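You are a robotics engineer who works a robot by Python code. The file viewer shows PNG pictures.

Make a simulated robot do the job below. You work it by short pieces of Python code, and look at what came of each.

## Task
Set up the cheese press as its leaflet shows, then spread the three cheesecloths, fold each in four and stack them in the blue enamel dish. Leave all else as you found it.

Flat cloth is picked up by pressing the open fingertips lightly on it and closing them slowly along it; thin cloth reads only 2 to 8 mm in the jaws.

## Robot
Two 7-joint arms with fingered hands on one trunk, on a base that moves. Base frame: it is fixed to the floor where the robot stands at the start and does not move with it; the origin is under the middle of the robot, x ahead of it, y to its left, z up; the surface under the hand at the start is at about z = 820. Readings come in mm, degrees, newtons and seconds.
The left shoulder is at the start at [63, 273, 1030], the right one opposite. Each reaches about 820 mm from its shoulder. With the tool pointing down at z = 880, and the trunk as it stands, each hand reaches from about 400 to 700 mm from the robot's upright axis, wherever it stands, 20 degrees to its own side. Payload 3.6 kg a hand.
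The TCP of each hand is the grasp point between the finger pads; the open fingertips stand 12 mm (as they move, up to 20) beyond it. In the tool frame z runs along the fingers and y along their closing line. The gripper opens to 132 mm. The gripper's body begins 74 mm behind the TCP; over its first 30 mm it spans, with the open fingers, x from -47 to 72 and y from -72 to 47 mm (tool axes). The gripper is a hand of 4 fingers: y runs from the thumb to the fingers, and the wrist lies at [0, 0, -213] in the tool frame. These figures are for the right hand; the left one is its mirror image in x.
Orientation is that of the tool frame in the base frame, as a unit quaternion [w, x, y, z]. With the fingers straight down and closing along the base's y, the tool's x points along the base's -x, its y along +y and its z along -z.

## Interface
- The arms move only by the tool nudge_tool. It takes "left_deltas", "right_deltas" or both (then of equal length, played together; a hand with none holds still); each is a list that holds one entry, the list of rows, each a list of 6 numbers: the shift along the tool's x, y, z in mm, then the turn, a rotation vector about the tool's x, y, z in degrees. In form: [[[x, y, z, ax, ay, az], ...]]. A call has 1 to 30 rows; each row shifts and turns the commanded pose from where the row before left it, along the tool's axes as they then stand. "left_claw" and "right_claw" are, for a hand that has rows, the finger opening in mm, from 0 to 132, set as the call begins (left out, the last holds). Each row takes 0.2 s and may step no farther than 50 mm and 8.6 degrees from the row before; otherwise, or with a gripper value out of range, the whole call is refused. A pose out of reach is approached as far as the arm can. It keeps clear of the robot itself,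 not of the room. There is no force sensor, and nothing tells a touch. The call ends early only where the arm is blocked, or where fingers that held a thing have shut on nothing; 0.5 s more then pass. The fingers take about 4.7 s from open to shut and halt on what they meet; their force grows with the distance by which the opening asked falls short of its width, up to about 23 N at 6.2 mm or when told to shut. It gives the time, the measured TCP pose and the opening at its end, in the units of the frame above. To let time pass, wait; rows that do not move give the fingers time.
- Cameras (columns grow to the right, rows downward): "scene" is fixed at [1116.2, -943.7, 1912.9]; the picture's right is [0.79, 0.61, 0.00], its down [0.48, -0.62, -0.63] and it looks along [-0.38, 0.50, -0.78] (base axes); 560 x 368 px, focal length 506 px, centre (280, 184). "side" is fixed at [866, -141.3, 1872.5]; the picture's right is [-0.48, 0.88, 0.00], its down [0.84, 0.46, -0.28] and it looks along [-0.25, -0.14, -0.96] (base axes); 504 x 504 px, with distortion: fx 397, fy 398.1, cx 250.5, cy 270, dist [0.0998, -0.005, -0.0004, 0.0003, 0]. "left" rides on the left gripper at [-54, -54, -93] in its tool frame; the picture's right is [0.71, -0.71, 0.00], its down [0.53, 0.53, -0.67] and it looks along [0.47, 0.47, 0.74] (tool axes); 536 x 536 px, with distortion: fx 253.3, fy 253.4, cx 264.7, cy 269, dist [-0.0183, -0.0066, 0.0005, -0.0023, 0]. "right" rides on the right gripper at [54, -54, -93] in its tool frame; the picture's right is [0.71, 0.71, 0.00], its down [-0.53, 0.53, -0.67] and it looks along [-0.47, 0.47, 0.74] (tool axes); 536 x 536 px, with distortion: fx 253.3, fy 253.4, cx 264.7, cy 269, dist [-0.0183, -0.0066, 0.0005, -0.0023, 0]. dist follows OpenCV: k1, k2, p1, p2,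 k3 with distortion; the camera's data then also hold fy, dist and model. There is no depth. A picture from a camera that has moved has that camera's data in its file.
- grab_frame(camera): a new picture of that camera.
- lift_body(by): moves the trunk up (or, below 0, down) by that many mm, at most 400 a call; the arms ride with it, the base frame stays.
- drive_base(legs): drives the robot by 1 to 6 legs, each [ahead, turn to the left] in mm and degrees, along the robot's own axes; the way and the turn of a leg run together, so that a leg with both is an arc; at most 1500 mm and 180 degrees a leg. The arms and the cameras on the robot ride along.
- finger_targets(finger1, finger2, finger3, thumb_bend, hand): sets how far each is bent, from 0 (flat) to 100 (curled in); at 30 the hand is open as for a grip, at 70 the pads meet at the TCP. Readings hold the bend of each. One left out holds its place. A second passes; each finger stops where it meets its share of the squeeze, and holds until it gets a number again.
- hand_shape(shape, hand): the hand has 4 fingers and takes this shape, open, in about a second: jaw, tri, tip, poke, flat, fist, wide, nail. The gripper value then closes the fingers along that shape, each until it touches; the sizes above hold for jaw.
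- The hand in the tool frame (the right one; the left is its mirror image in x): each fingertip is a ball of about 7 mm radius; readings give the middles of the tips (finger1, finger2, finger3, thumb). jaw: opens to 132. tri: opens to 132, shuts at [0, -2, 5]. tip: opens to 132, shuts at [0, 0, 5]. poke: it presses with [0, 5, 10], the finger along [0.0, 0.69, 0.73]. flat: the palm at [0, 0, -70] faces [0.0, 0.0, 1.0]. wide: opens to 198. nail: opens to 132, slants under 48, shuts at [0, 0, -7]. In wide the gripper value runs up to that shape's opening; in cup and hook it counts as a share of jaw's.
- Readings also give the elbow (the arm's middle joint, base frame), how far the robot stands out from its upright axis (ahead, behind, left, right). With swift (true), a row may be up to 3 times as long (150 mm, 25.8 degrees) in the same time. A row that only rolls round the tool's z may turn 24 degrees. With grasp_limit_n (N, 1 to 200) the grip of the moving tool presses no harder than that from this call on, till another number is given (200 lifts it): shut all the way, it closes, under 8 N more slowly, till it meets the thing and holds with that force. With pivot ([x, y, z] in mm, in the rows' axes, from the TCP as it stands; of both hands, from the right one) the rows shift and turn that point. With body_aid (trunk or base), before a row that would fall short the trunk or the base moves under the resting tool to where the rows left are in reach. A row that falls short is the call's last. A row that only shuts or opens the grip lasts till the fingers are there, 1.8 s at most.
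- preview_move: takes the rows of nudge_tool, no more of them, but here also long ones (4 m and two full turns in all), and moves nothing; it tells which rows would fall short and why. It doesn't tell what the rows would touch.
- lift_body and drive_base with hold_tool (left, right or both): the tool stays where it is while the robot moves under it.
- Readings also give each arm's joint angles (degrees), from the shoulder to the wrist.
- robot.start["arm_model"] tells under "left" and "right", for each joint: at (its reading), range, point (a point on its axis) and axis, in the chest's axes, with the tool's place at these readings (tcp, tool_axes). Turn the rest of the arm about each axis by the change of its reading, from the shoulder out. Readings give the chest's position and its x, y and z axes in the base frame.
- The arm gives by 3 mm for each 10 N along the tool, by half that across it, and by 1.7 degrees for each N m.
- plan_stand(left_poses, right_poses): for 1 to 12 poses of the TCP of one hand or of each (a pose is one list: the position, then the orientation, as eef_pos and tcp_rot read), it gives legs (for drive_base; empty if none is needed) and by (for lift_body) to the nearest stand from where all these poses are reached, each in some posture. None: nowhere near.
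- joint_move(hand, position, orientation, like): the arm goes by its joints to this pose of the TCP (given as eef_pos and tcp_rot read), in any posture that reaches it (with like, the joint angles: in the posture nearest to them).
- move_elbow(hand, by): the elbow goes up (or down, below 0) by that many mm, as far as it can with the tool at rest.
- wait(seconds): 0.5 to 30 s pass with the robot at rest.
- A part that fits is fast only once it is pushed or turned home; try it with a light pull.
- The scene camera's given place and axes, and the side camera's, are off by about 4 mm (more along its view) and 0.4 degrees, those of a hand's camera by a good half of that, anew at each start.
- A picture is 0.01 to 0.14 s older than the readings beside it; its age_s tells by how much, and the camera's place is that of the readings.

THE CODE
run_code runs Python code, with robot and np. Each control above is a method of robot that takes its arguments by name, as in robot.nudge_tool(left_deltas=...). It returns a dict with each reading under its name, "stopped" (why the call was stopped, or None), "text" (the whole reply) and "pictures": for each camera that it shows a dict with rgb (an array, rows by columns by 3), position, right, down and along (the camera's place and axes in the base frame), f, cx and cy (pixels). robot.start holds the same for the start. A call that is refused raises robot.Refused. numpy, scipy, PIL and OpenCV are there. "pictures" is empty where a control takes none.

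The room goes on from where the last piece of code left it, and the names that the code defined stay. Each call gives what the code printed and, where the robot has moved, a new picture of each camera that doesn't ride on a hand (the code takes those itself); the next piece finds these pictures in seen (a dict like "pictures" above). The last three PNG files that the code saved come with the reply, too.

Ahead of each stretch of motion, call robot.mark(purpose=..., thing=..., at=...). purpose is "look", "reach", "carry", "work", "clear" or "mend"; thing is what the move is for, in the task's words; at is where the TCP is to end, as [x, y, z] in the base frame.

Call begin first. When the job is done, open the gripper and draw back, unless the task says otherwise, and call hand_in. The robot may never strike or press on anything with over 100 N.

Request:
begin()

```text
The code runs in /workdir/runs/start0.
time_s: 0.0
left_eef_pos: [355.4, -26.6, 1029.1]
left_tcp_rot: [0.0, -0.004, 1.0, -0.003]
left_opening: 131.8
left_shape: jaw
left_bend: [30.0, 30.0, 30.0, 30.0]
left_fingertips: [[-73.5, 0.5, 5.6], [0.4, 73.3, 5.3], [73.0, -0.2, 4.9], [0.2, -73.4, 4.3]]
left_joint angles: [123.5, 29.3, -67.3, 89.0, -60.9, 98.6, 1.6]
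left_elbow: [334.9, 257.2, 1185.0]
right_eef_pos: [307.4, -369.6, 1066.9]
right_tcp_rot: [0.004, 0.001, 1.0, -0.003]
right_opening: 131.8
right_shape: jaw
right_bend: [30.0, 30.0, 30.0, 30.0]
right_fingertips: [[71.7, 0.0, 5.2], [-0.1, 71.9, 5.3], [-72.0, 0.1, 4.9], [-0.5, -73.0, 5.1]]
right_joint angles: [159.0, 100.4, -114.8, 117.3, 128.3, -107.8, -43.4]
right_elbow: [104.0, -548.0, 1176.1]
trunk travel left (down, up): [-280.0, 396.0]
robot x, y, heading: [-0.8, 2.2, -0.0]
stands out: [430.0, 260.0, 340.0, 620.0]
chest position: [24.1, -0.2, 1002.9]
chest axes: [[0.9937, 0.0001, -0.1117], [-0.0001, 1.0, 0.0001], [0.1117, 0.0, 0.9937]]
at 0 s; pictures: scene, side
```

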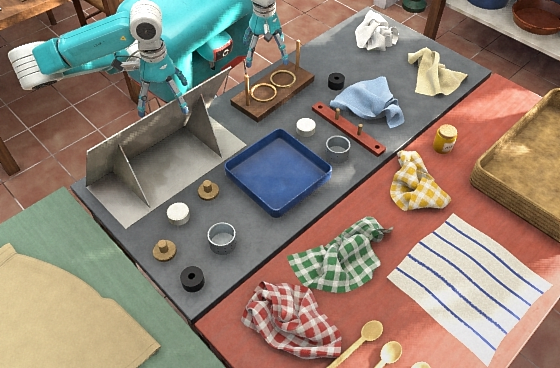

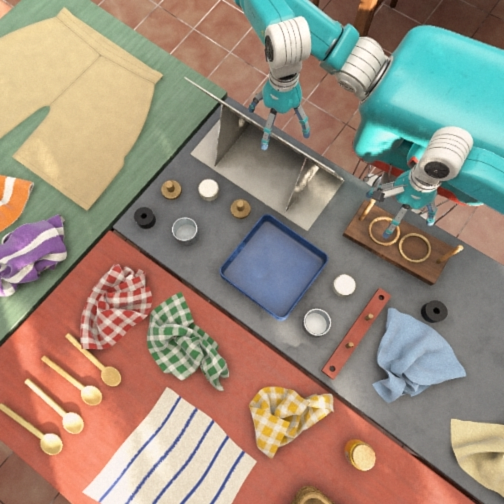

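```python
import time, cv2
from PIL import Image
print(robot.start.keys())
print(robot.start['arm_model'])
def save(img,name,s=1):
    im=Image.fromarray(img)
    if s!=1: im=im.resize((int(im.width*s),int(im.height*s)),Image.LANCZOS)
    im.save(name)
P={}
for c in ['left','right','side','scene']:
    r=robot.grab_frame(camera=c)
    P[c]=r['pictures'][c]
    print(c,{k:v for k,v in P[c].items() if k!='rgb'})
save(P['left']['rgb'],'l.png',2)
save(P['right']['rgb'],'r.png',2)
save(P['side']['rgb'],'s.png',2.5)
```

```text
dict_keys(['stopped', 'text', 'time_s', 'left_eef_pos', 'left_tcp_rot', 'left_opening', 'left_shape', 'left_bend', 'left_fingertips', 'left_joint angles', 'left_elbow', 'right_eef_pos', 'right_tcp_rot', 'right_opening', 'right_shape', 'right_bend', 'right_fingertips', 'right_joint angles', 'right_elbow', 'trunk travel left (down, up)', 'robot x, y, heading', 'stands out', 'chest position', 'chest axes', 'pictures', 'arm_model'])
{'left': {'at': [123.49, 29.28, -67.35, 89.05, -60.89, 98.63, 1.65], 'range': [[-66.0, 170.0], [-23.0, 147.0], [-147.0, 147.0], [2.0, 144.0], [-164.0, 164.0], [-115.0, 115.0], [-172.0, 172.0]], 'point': [[19.0, 214.6, 1.4], [35.8, 273.4, 31.2], [112.0, 277.3, 85.3], [288.5, 257.3, 215.7], [308.8, 168.0, 246.5], [301.4, -25.5, 276.2], [307.6, -25.7, 221.6]], 'axis': [[0.0002, -0.9554, -0.2955], [-0.5525, -0.2464, 0.7963], [-0.815, -0.0407, -0.5781], [0.5772, -0.1455, -0.8035], [0.0378, 0.9877, -0.1517], [0.9935, -0.0208, 0.112], [-0.112, 0.0051, 0.9937]], 'slides': [False, False, False, False, False, False, False], 'tcp': [325.3, -26.5, 64.7], 'tool_axes': [[-0.9937, -0.008, -0.1119], [-0.0073, 1.0, -0.006], [0.112, -0.0051, -0.9937]]}, 'right': {'at': [159.02, 100.45, -114.85, 117.33, 128.32, -107.75, -43.44], 'range': [[-66.0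, 170.0], [-23.0, 147.0], [-147.0, 147.0], [2.0, 144.0], [-164.0, 164.0], [-115.0, 115.0], [-172.0, 172.0]], 'point': [[19.0, -214.5, 1.4], [26.2, -271.1, 38.6], [30.1, -356.8, 75.9], [60.0, -548.0, 181.2], [127.4, -503.9, 234.6], [248.0, -368.2, 308.3], [254.5, -368.6, 253.6]], 'axis': [[-0.0002, -0.9553, 0.2956], [0.934, -0.1058, -0.3413], [0.0417, -0.9163, 0.3983], [-0.6984, 0.2583, 0.6674], [0.6156, 0.6925, 0.3761], [0.7195, -0.6886, 0.0904], [0.1186, -0.0064, -0.9929]], 'slides': [False, False, False, False, False, False, False], 'tcp': [273.2, -369.6, 96.9], 'tool_axes': [[-0.9929, 0.0014, -0.1186], [0.0022, 1.0, -0.0062], [0.1186, -0.0064, -0.9929]]}}
left {'position': array([ 410.3,  -79.8, 1122.9]), 'right': array([-0.7015, -0.7127,  0.0046]), 'down': array([-0.5292,  0.5251,  0.6665]), 'along': array([-0.4774,  0.4651, -0.7455]), 'f': 253.3, 'cx': 264.7, 'cy': 269.0, 'fy': 253.4, 'dist': array([-0.0183, -0.0066,  0.0005, -0.0023,  0.    ]), 'model': 'radial', 'age_s': 0.04}
right {'position': array([ 253.5, -422.3, 1160.5]), 'right': array([-0.7061,  0.7082, -0.0081]), 'down': array([0.5233, 0.5294, 0.6679]), 'along': array([ 0.4773,  0.4672, -0.7442]), 'f': 253.3, 'cx': 264.7, 'cy': 269.0, 'fy': 253.4, 'dist': array([-0.0183, -0.0066,  0.0005, -0.0023,  0.    ]), 'model': 'radial', 'age_s': 0.048}
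side {'position': array([ 866. , -141.3, 1872.5]), 'right': array([-0.4808,  0.8768,  0.    ]), 'down': array([ 0.841 ,  0.4612, -0.2827]), 'along': array([-0.2479, -0.1359, -0.9592]), 'f': 397.0, 'cx': 250.5, 'cy': 270.0, 'fy': 398.1, 'dist': array([ 0.0998, -0.005 , -0.0004,  0.0003,  0.    ]), 'model': 'radial', 'age_s': 0.049}
scene {'position': array([1116.2, -943.7, 1912.9]), 'right': array([0.791 , 0.6118, 0.    ]), 'down': array([ 0.476 , -0.6155, -0.6281]), 'along': array([-0.3842,  0.4968, -0.7781]), 'f': 505.5, 'cx': 280.0, 'cy': 184.0, 'age_s': 0.052}
at 0 s; pictures: l.png, r.png, s.png
```

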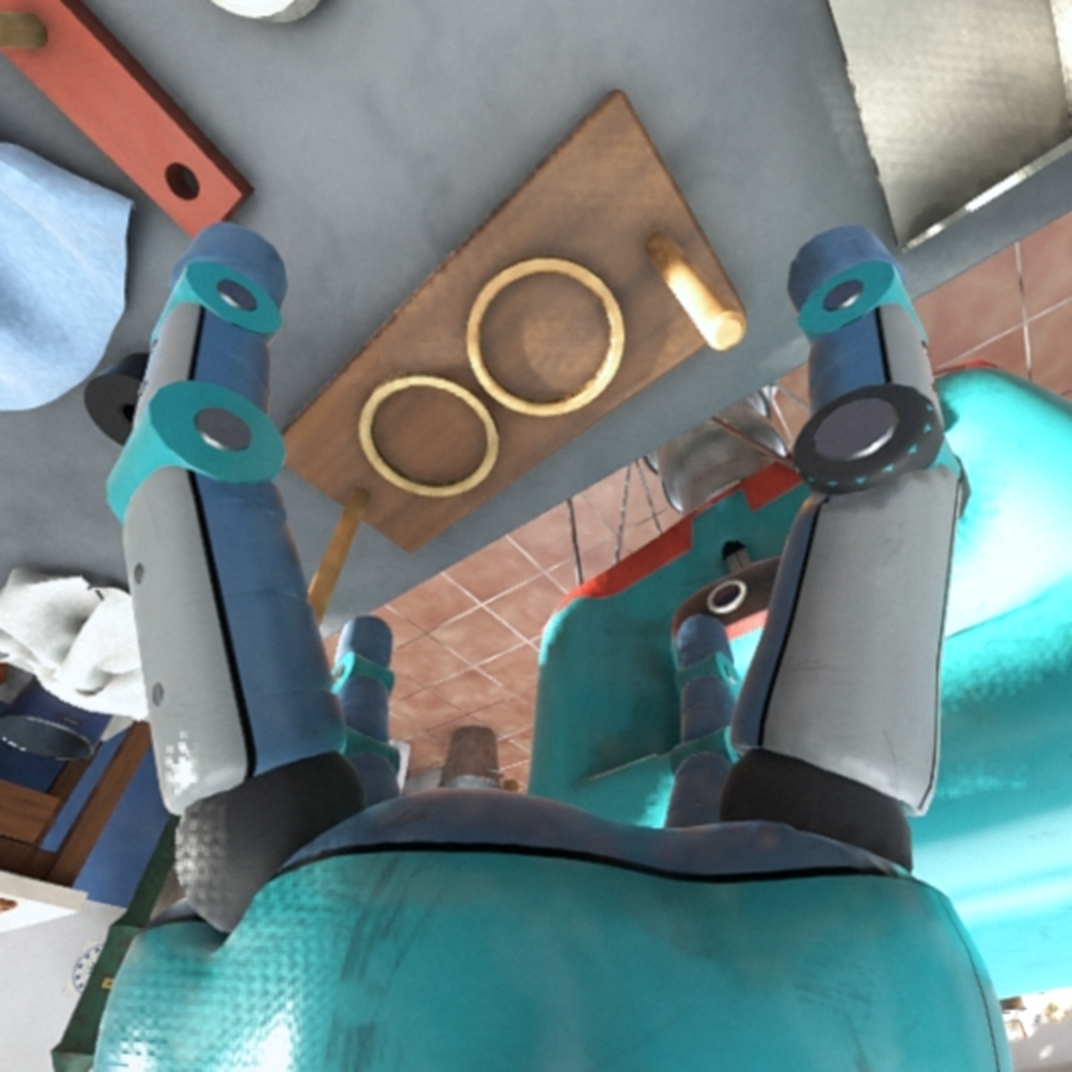

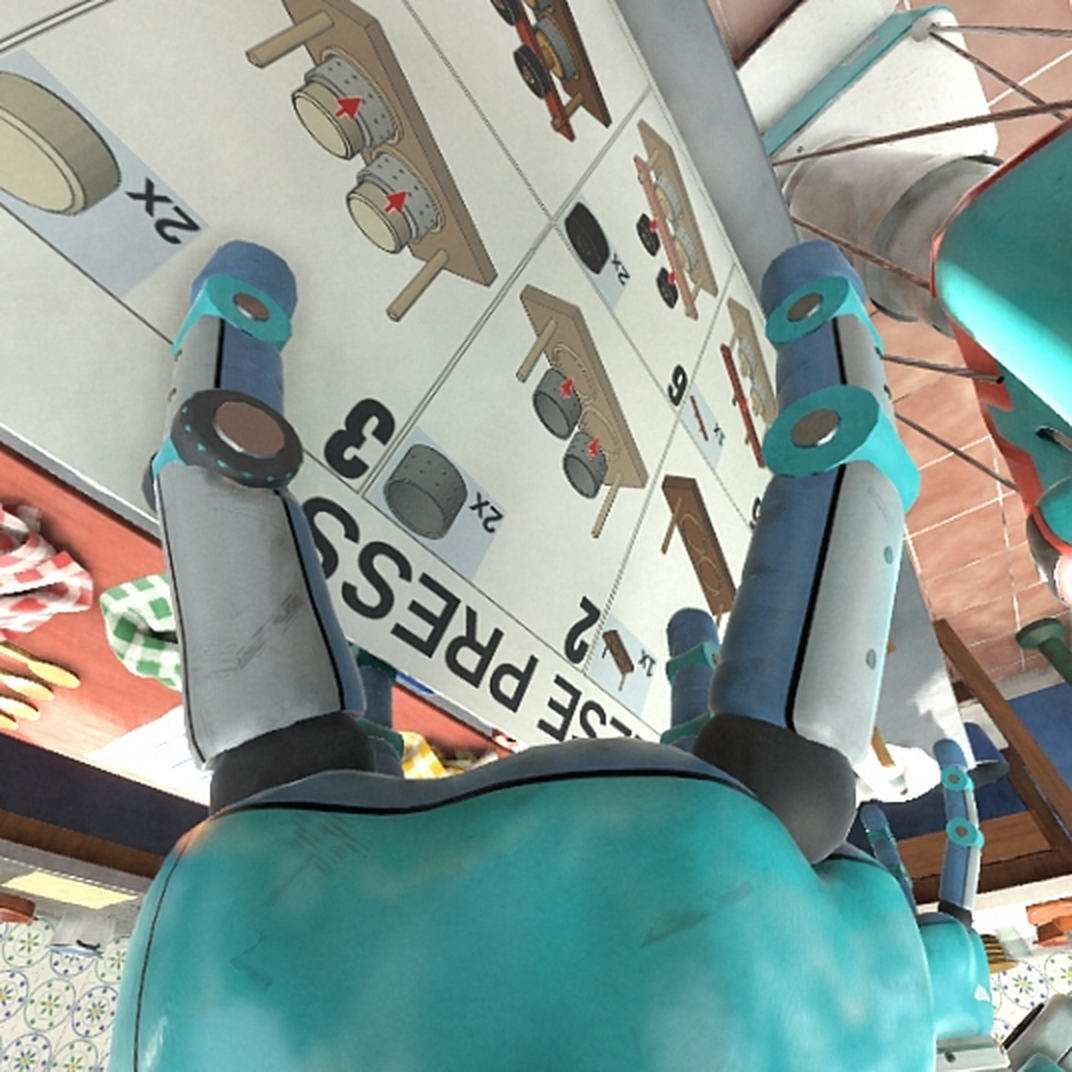

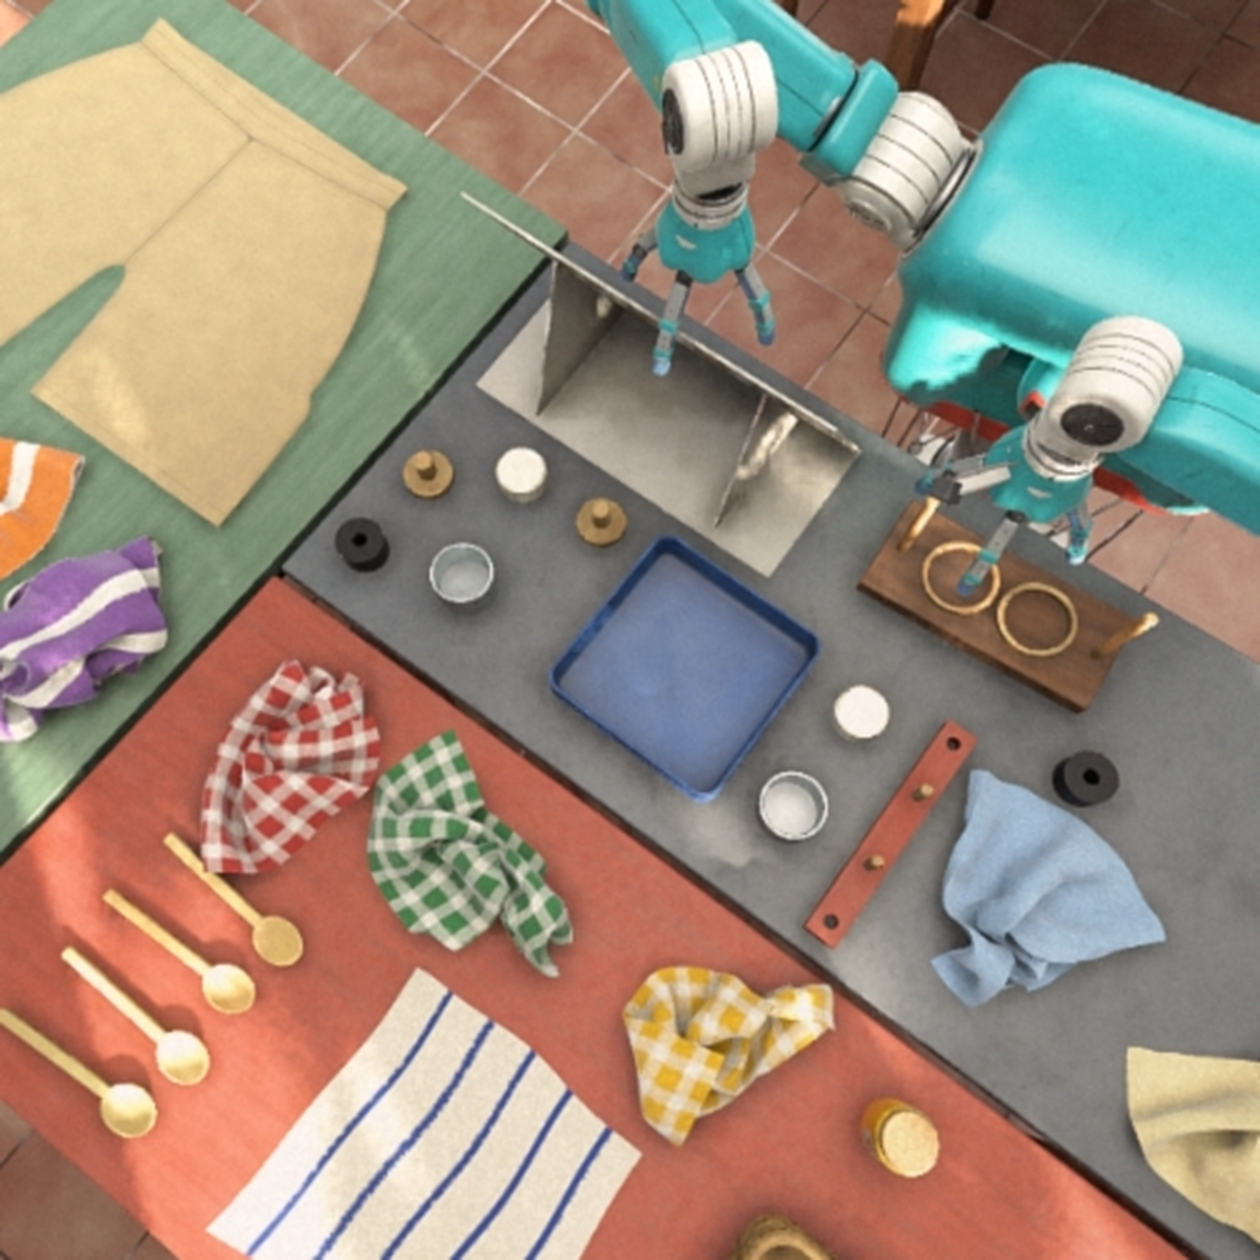

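```python
from scipy.spatial.transform import Rotation as Rot
def Kd(p):
    K=np.array([[p['f'],0,p['cx']],[0,p.get('fy',p['f']),p['cy']],[0,0,1.]])
    d=np.array(p.get('dist',np.zeros(5)),float)
    return K,d
def Rc(p): return np.array([p['right'],p['down'],p['along']],float)
def proj(p,X):
    X=np.asarray(X,float); sh=X.shape[:-1]
    Xc=(X.reshape(-1,3)-p['position'])@Rc(p).T
    K,d=Kd(p)
    z=Xc[:,2].copy(); bad=z<1; z[bad]=1
    x=Xc[:,0]/z;y=Xc[:,1]/z;r2=x*x+y*y
    k=1+d[0]*r2+d[1]*r2*r2+d[4]*r2**3
    xd=x*k+2*d[2]*x*y+d[3]*(r2+2*x*x); yd=y*k+d[2]*(r2+2*y*y)+2*d[3]*x*y
    uv=np.stack([K[0,0]*xd+K[0,2],K[1,1]*yd+K[1,2]],-1)
    uv[bad|(r2>3.5)]=-1e4
    return uv.reshape(sh+(2,))
def ray(p,uv):
    K,d=Kd(p)
    u=cv2.undistortPointsIter(np.array(uv,float).reshape(-1,1,2),K,d,None,None,(3,50,1e-9)).reshape(-1,2)
    v=np.c_[u,np.ones(len(u))]@Rc(p)
    return v/np.linalg.norm(v,axis=1,keepdims=True)
def bp(p,uv,z=820):
    v=ray(p,uv); t=(z-p['position'][2])/v[:,2]
    X=p['position']+v*t[:,None]
    return X[0] if np.ndim(uv)==1 else X
def tri(*obs):
    A=np.zeros((3,3));b=np.zeros(3)
    for p,uv in obs:
        v=ray(p,uv)[0];M=np.eye(3)-np.outer(v,v);A+=M;b+=M@p['position']
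    X=np.linalg.solve(A,b)
    return X,[np.round(proj(p,X)-uv,1) for p,uv in obs]
def planeview(p,O,U,V,w,h,s):
    uu,vv=np.meshgrid((np.arange(int(w*s))+.5)/s,(np.arange(int(h*s))+.5)/s)
    X=np.array(O,float)+uu[...,None]*np.array(U,float)+vv[...,None]*np.array(V,float)
    uv=proj(p,X).astype(np.float32)
    return cv2.remap(p['rgb'],uv[...,0],uv[...,1],cv2.INTER_CUBIC)
def top(p,x0,x1,y0,y1,z=820,s=2,grid=50,name=None):
    # picture: up = +x, left = +y
    im=planeview(p,[x1,y1,z],[0,-1,0],[-1,0,0],y1-y0,x1-x0,s).copy()
    if grid:
        ov=im.copy()
        for x in range(int(np.ceil(x0/grid)*grid),int(x1)+1,grid):
            v=int((x1-x)*s);cv2.line(ov,(0,v),(im.shape[1],v),(255,255,0),1)
        for y in range(int(np.ceil(y0/grid)*grid),int(y1)+1,grid):
            u=int((y1-y)*s);cv2.line(ov,(u,0),(u,im.shape[0]),(255,255,0),1)
        im=cv2.addWeighted(im,.75,ov,.25,0)
        for x in range(int(np.ceil(x0/grid)*grid),int(x1)+1,grid):
            cv2.putText(im,str(x),(2,int((x1-x)*s)-2),0,.42,(255,255,0),1,cv2.LINE_AA)
        for y in range(int(np.ceil(y0/grid)*grid),int(y1)+1,grid):
            cv2.putText(im,str(y),(int((y1-y)*s)+2,12),0,.42,(255,255,0),1,cv2.LINE_AA)
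    if name: save(im,name)
    return im
def crop(p,u0,u1,v0,v1,s,name=None,grid=10):
    im=cv2.resize(p['rgb'][v0:v1,u0:u1],None,fx=s,fy=s,interpolation=cv2.INTER_CUBIC)
    if grid:
        for u in range(int(np.ceil(u0/grid)*grid),u1,grid):
            x=int((u-u0+.5)*s);cv2.line(im,(x,0),(x,8),(255,255,0),1);cv2.putText(im,str(u),(x-10,20),0,.35,(255,255,0),1,cv2.LINE_AA)
        for v in range(int(np.ceil(v0/grid)*grid),v1,grid):
            y=int((v-v0+.5)*s);cv2.line(im,(0,y),(8,y),(255,255,0),1);cv2.putText(im,str(v),(10,y+4),0,.35,(255,255,0),1,cv2.LINE_AA)
    if name: save(im,name)
    return im
def grab(c,n=1):
    r=robot.grab_frame(camera=c); p=dict(r['pictures'][c])
    if n>1:
        acc=p['rgb'].astype(float)
        for i in range(n-1): acc+=robot.grab_frame(camera=c)['pictures'][c]['rgb']
        p['rgb']=np.clip(acc/n+.5,0,255).astype(np.uint8)
    return p
P0={c:grab(c,6) for c in ['left','right','side','scene']}
top(P0['side'],150,1300,-900,800,s=0.9,grid=100,name='a.png')
top(P0['scene'],150,1300,-900,800,s=0.9,grid=100,name='b.png')
save(P0['scene']['rgb'],'c.png',2.7)
```

```text
at 0 s; pictures: a.png, b.png, c.png
```

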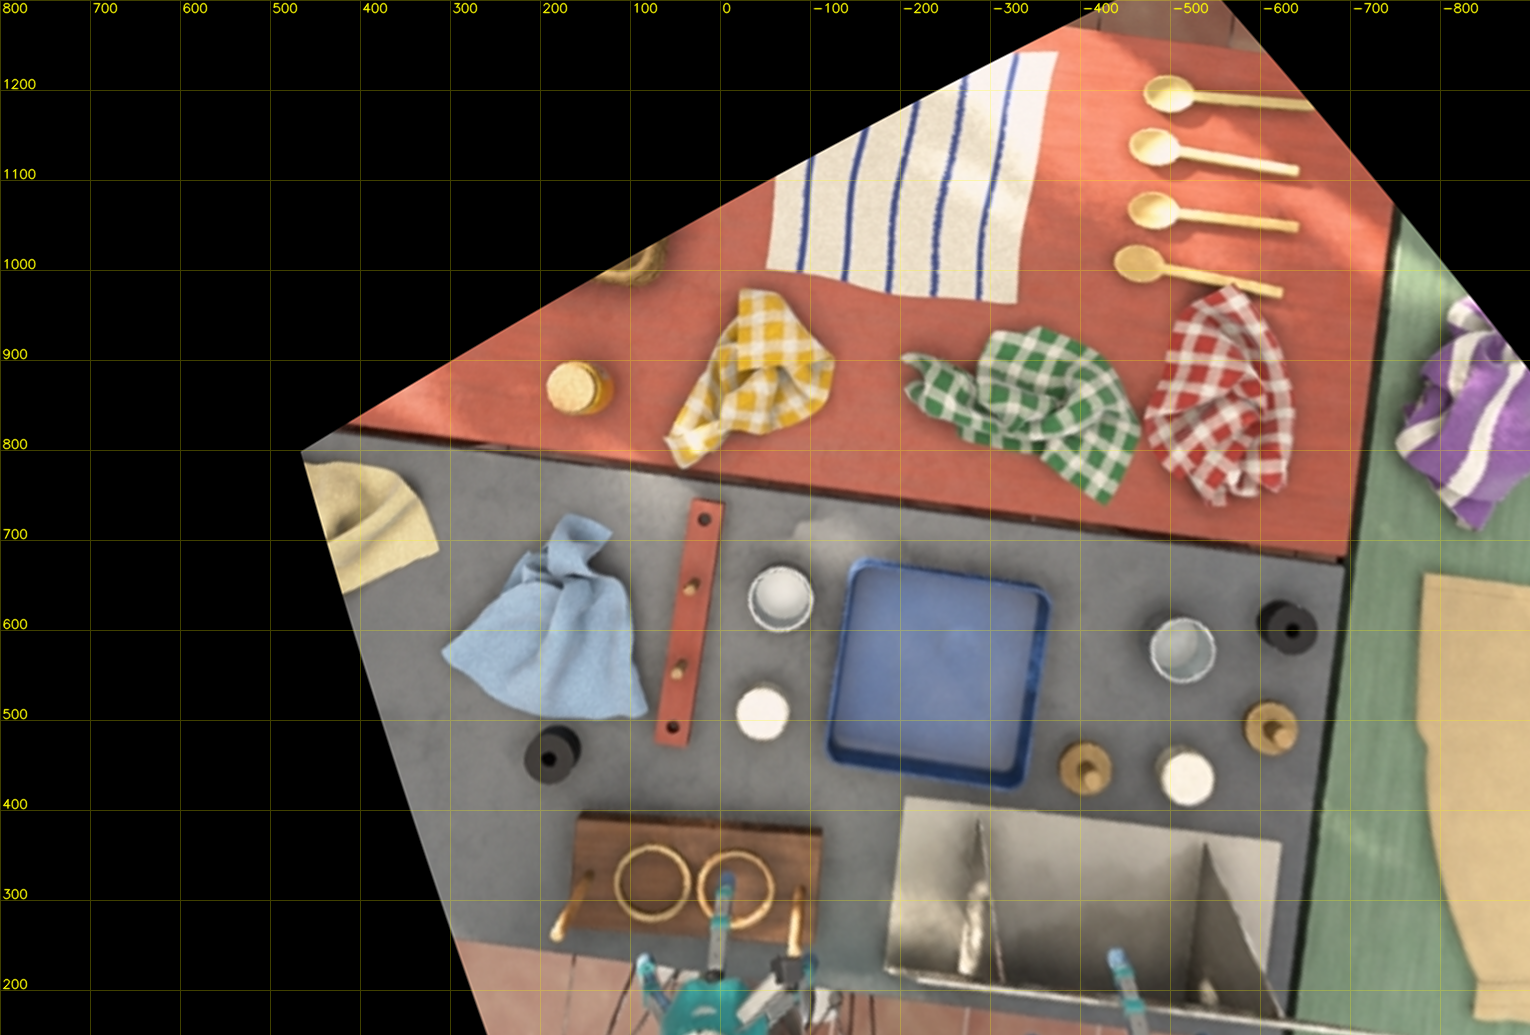

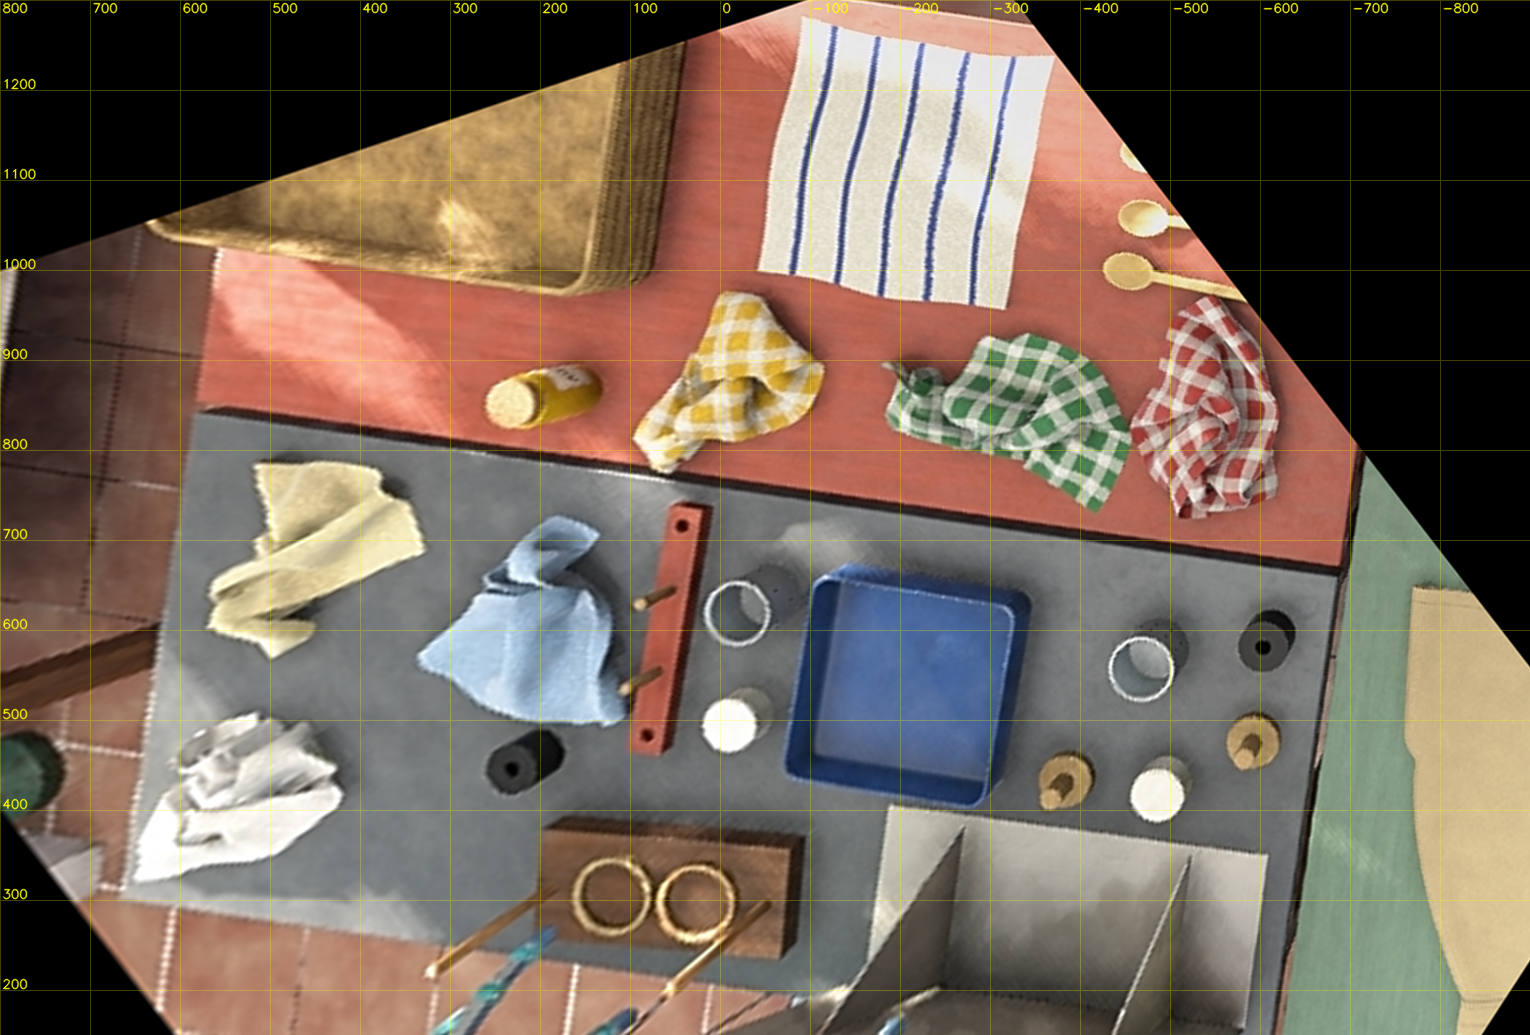

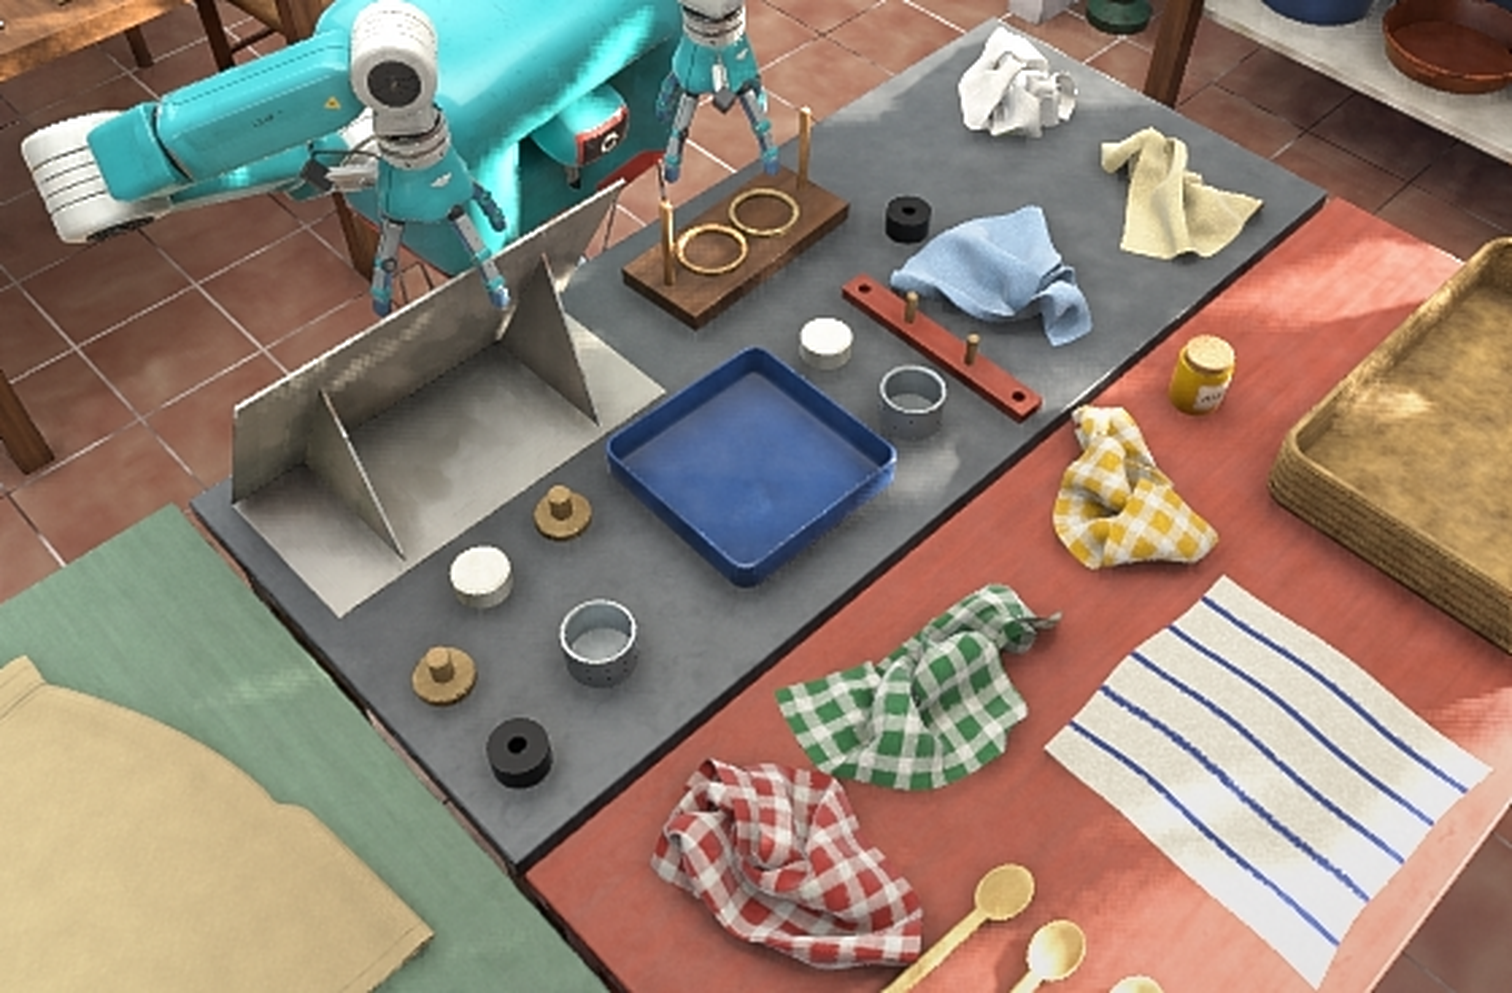

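```python
A,e=tri((P0['scene'],(87,150.6)),(P0['side'],(184.7,77.5)));print(A,e)
B,e=tri((P0['scene'],(230.3,66.6)),(P0['side'],(342.8,179.5)));print(B,e)
C=bp(P0['scene'],(86,186),822);print(C)
U=(A-B)/np.linalg.norm(A-B); V=C-A; V-=U*(V@U); h=np.linalg.norm(V); V/=h
print(U,V,h,np.linalg.norm(A-B))
im=planeview(P0['right'],B-30*U-30*V,U,V,480,h+80,3)
save(im,'a.png')
```

```text
[ 329.46498883 -608.10854024 1098.85772883] [array([1.8, 1.4]), array([ 0.2, -2.3])]
[ 368.55117144 -177.44722134 1075.00826952] [array([2.7, 2. ]), array([ 1., -4.])]
[ 157.64662449 -580.94136267  822.        ]
[-0.09024986 -0.99439552  0.05506832] [-0.53466318  0.00172673 -0.84506349] 325.874222004946 433.08855673605706
at 0 s; pictures: a.png
```

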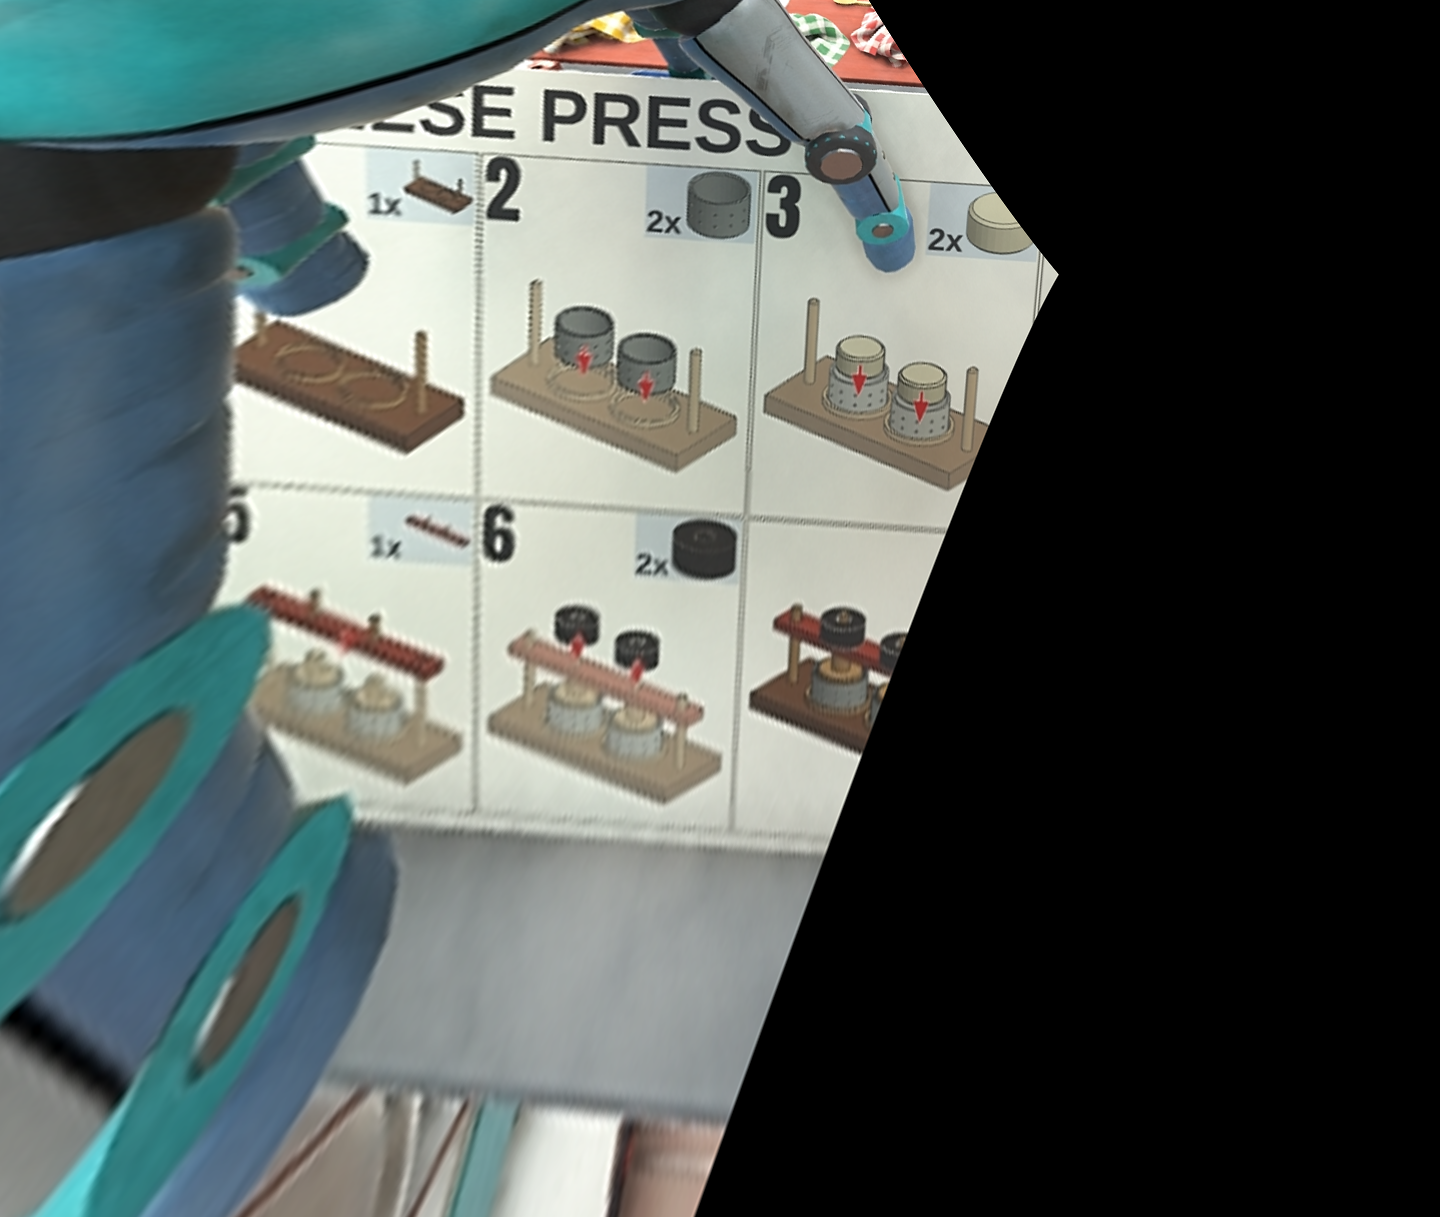

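```python
P0['side']=grab('side',16);P0['scene']=grab('scene',16);P0['left']=grab('left',8)
crop(P0['side'],295,475,185,390,7,'a.png')
crop(P0['scene'],220,400,30,175,8,'b.png')
crop(P0['left'],120,400,30,320,5,'c.png')
```

```text
at 0 s; pictures: a.png, b.png, c.png
```

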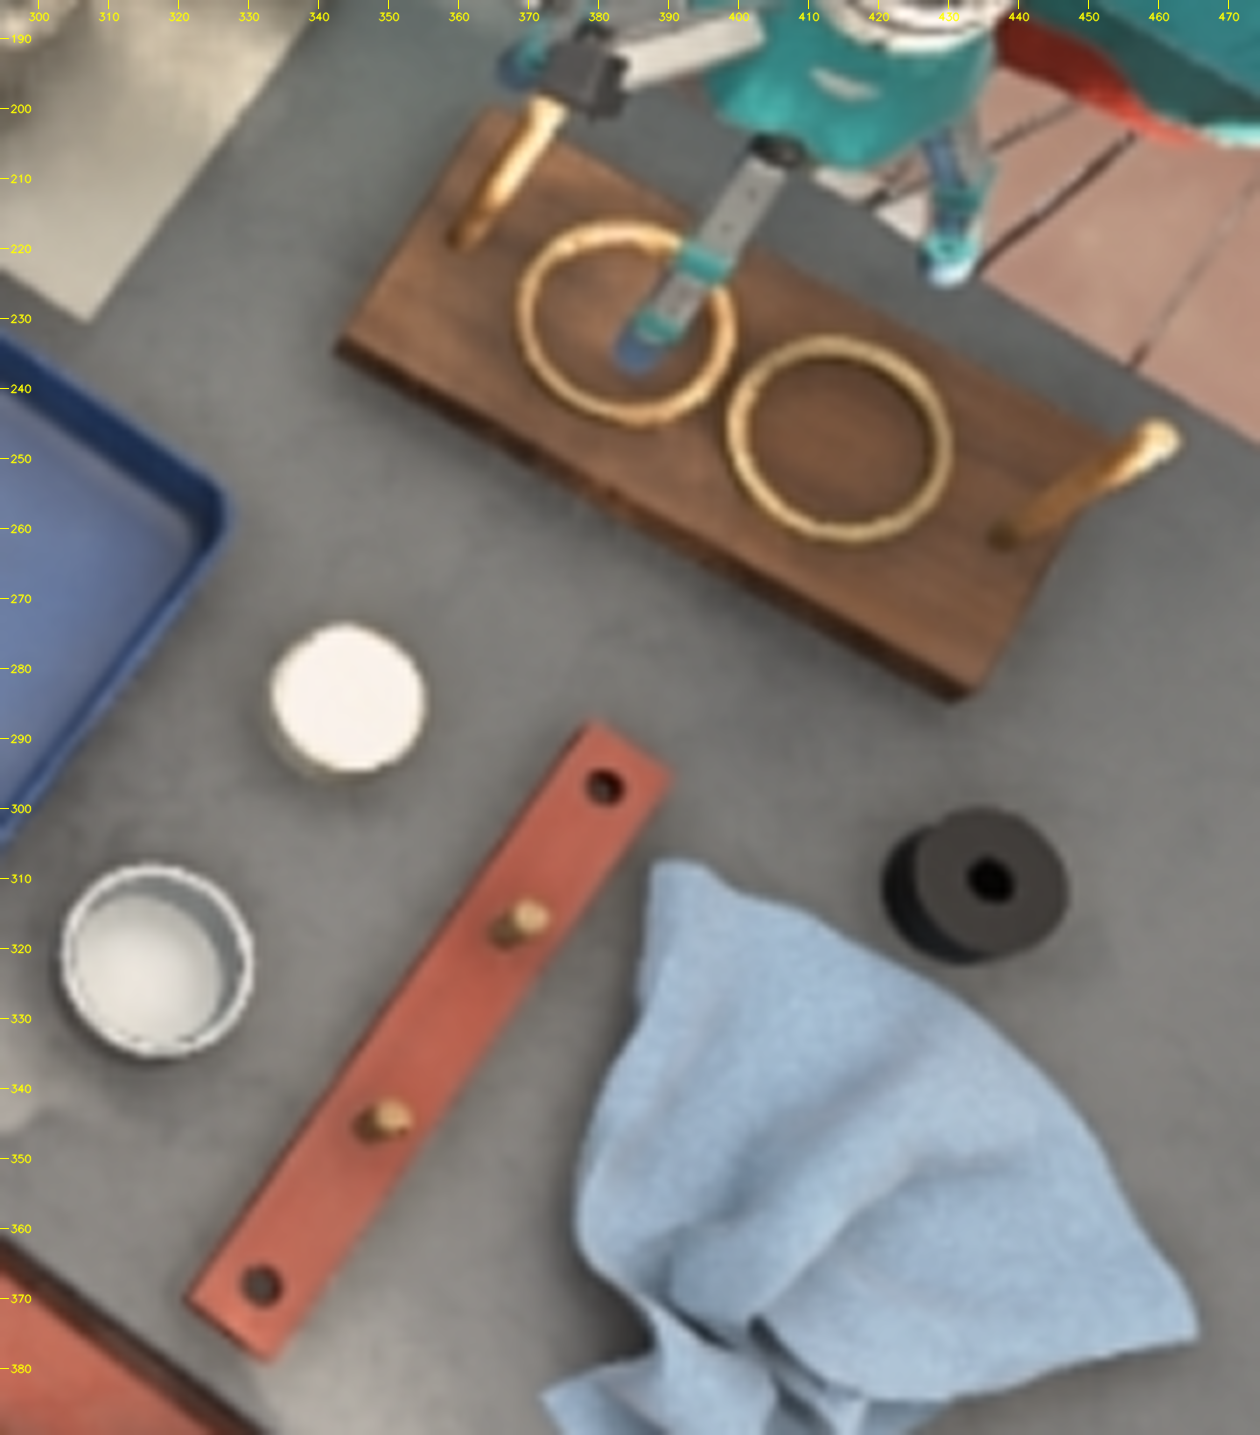

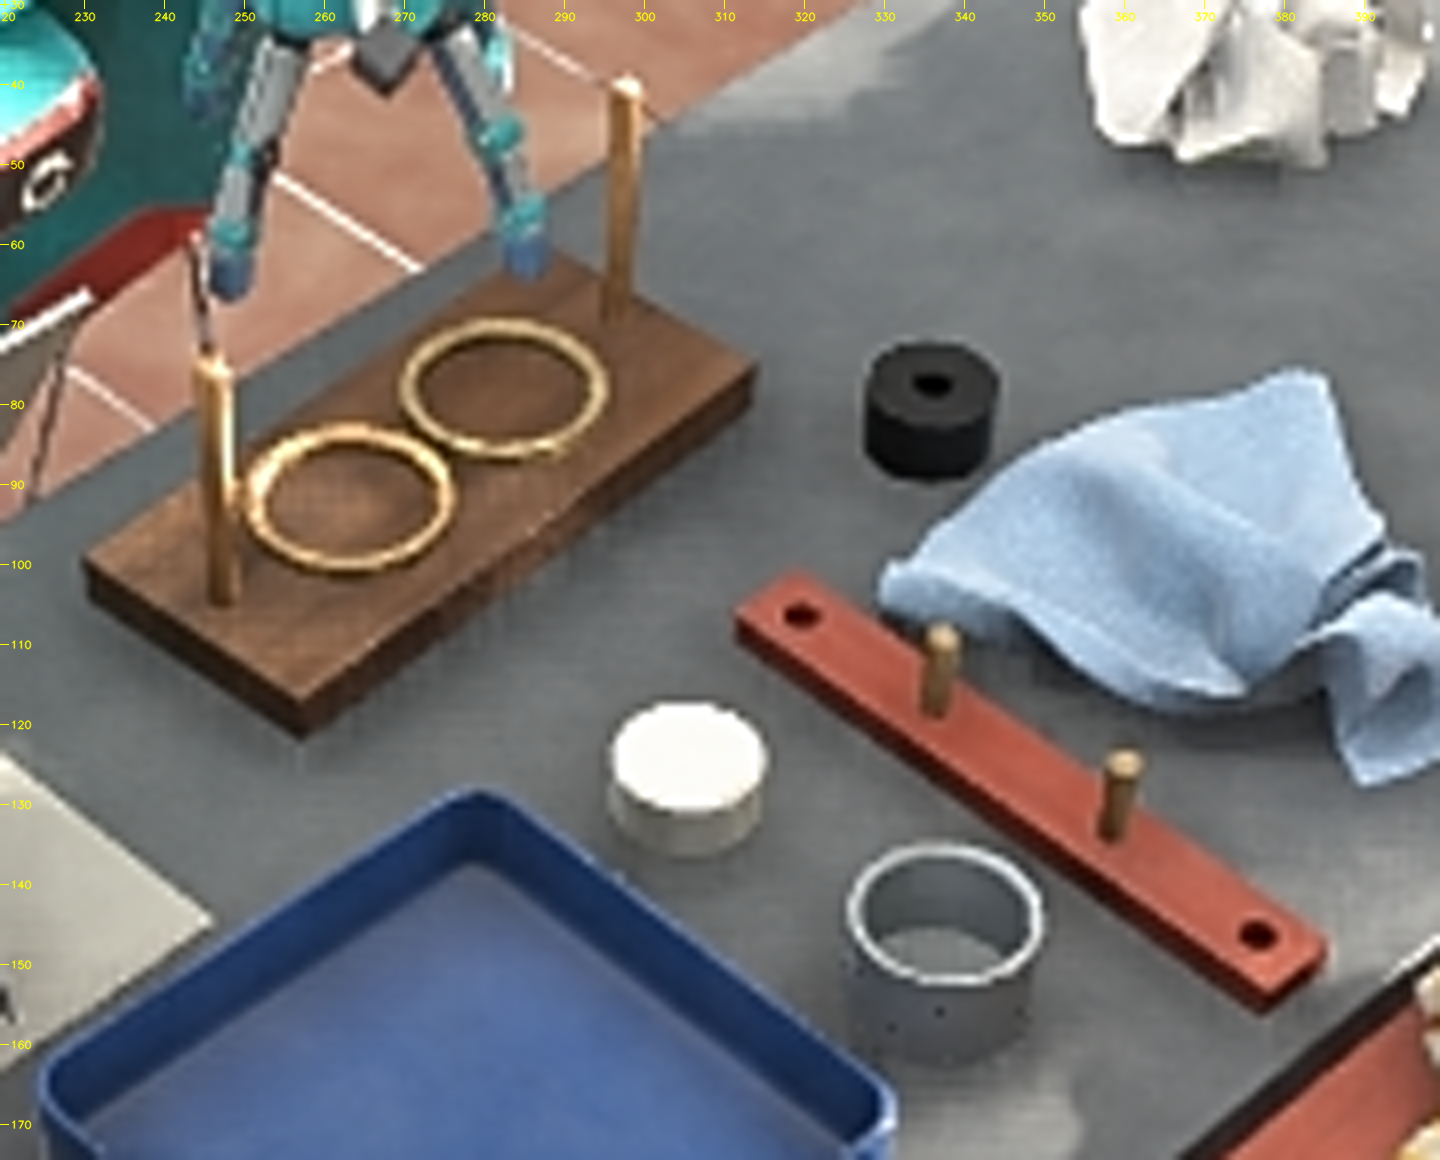

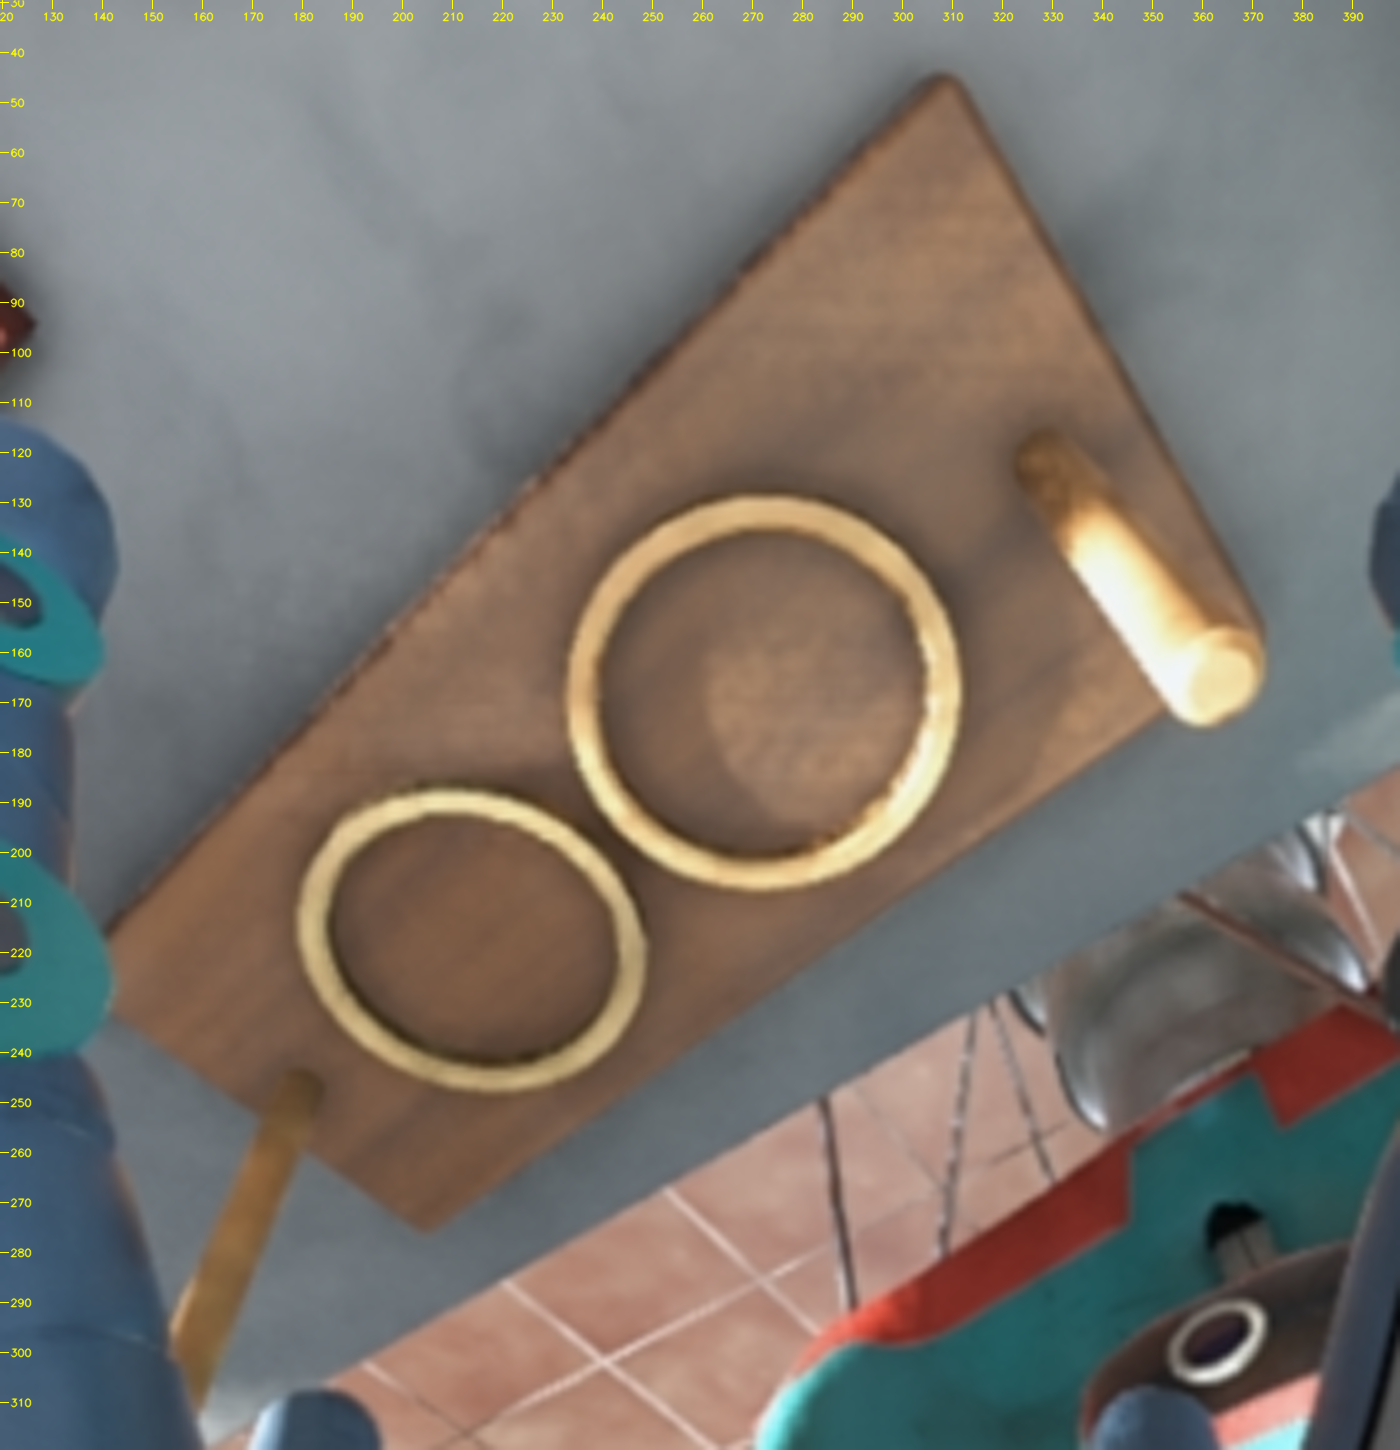

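```python
crop(P0['side'],105,335,65,325,5,'a.png')
crop(P0['scene'],65,255,55,330,5,'b.png')
crop(P0['left'],0,150,0,150,7,'c.png')
```

```text
at 0 s; pictures: a.png, b.png, c.png
```

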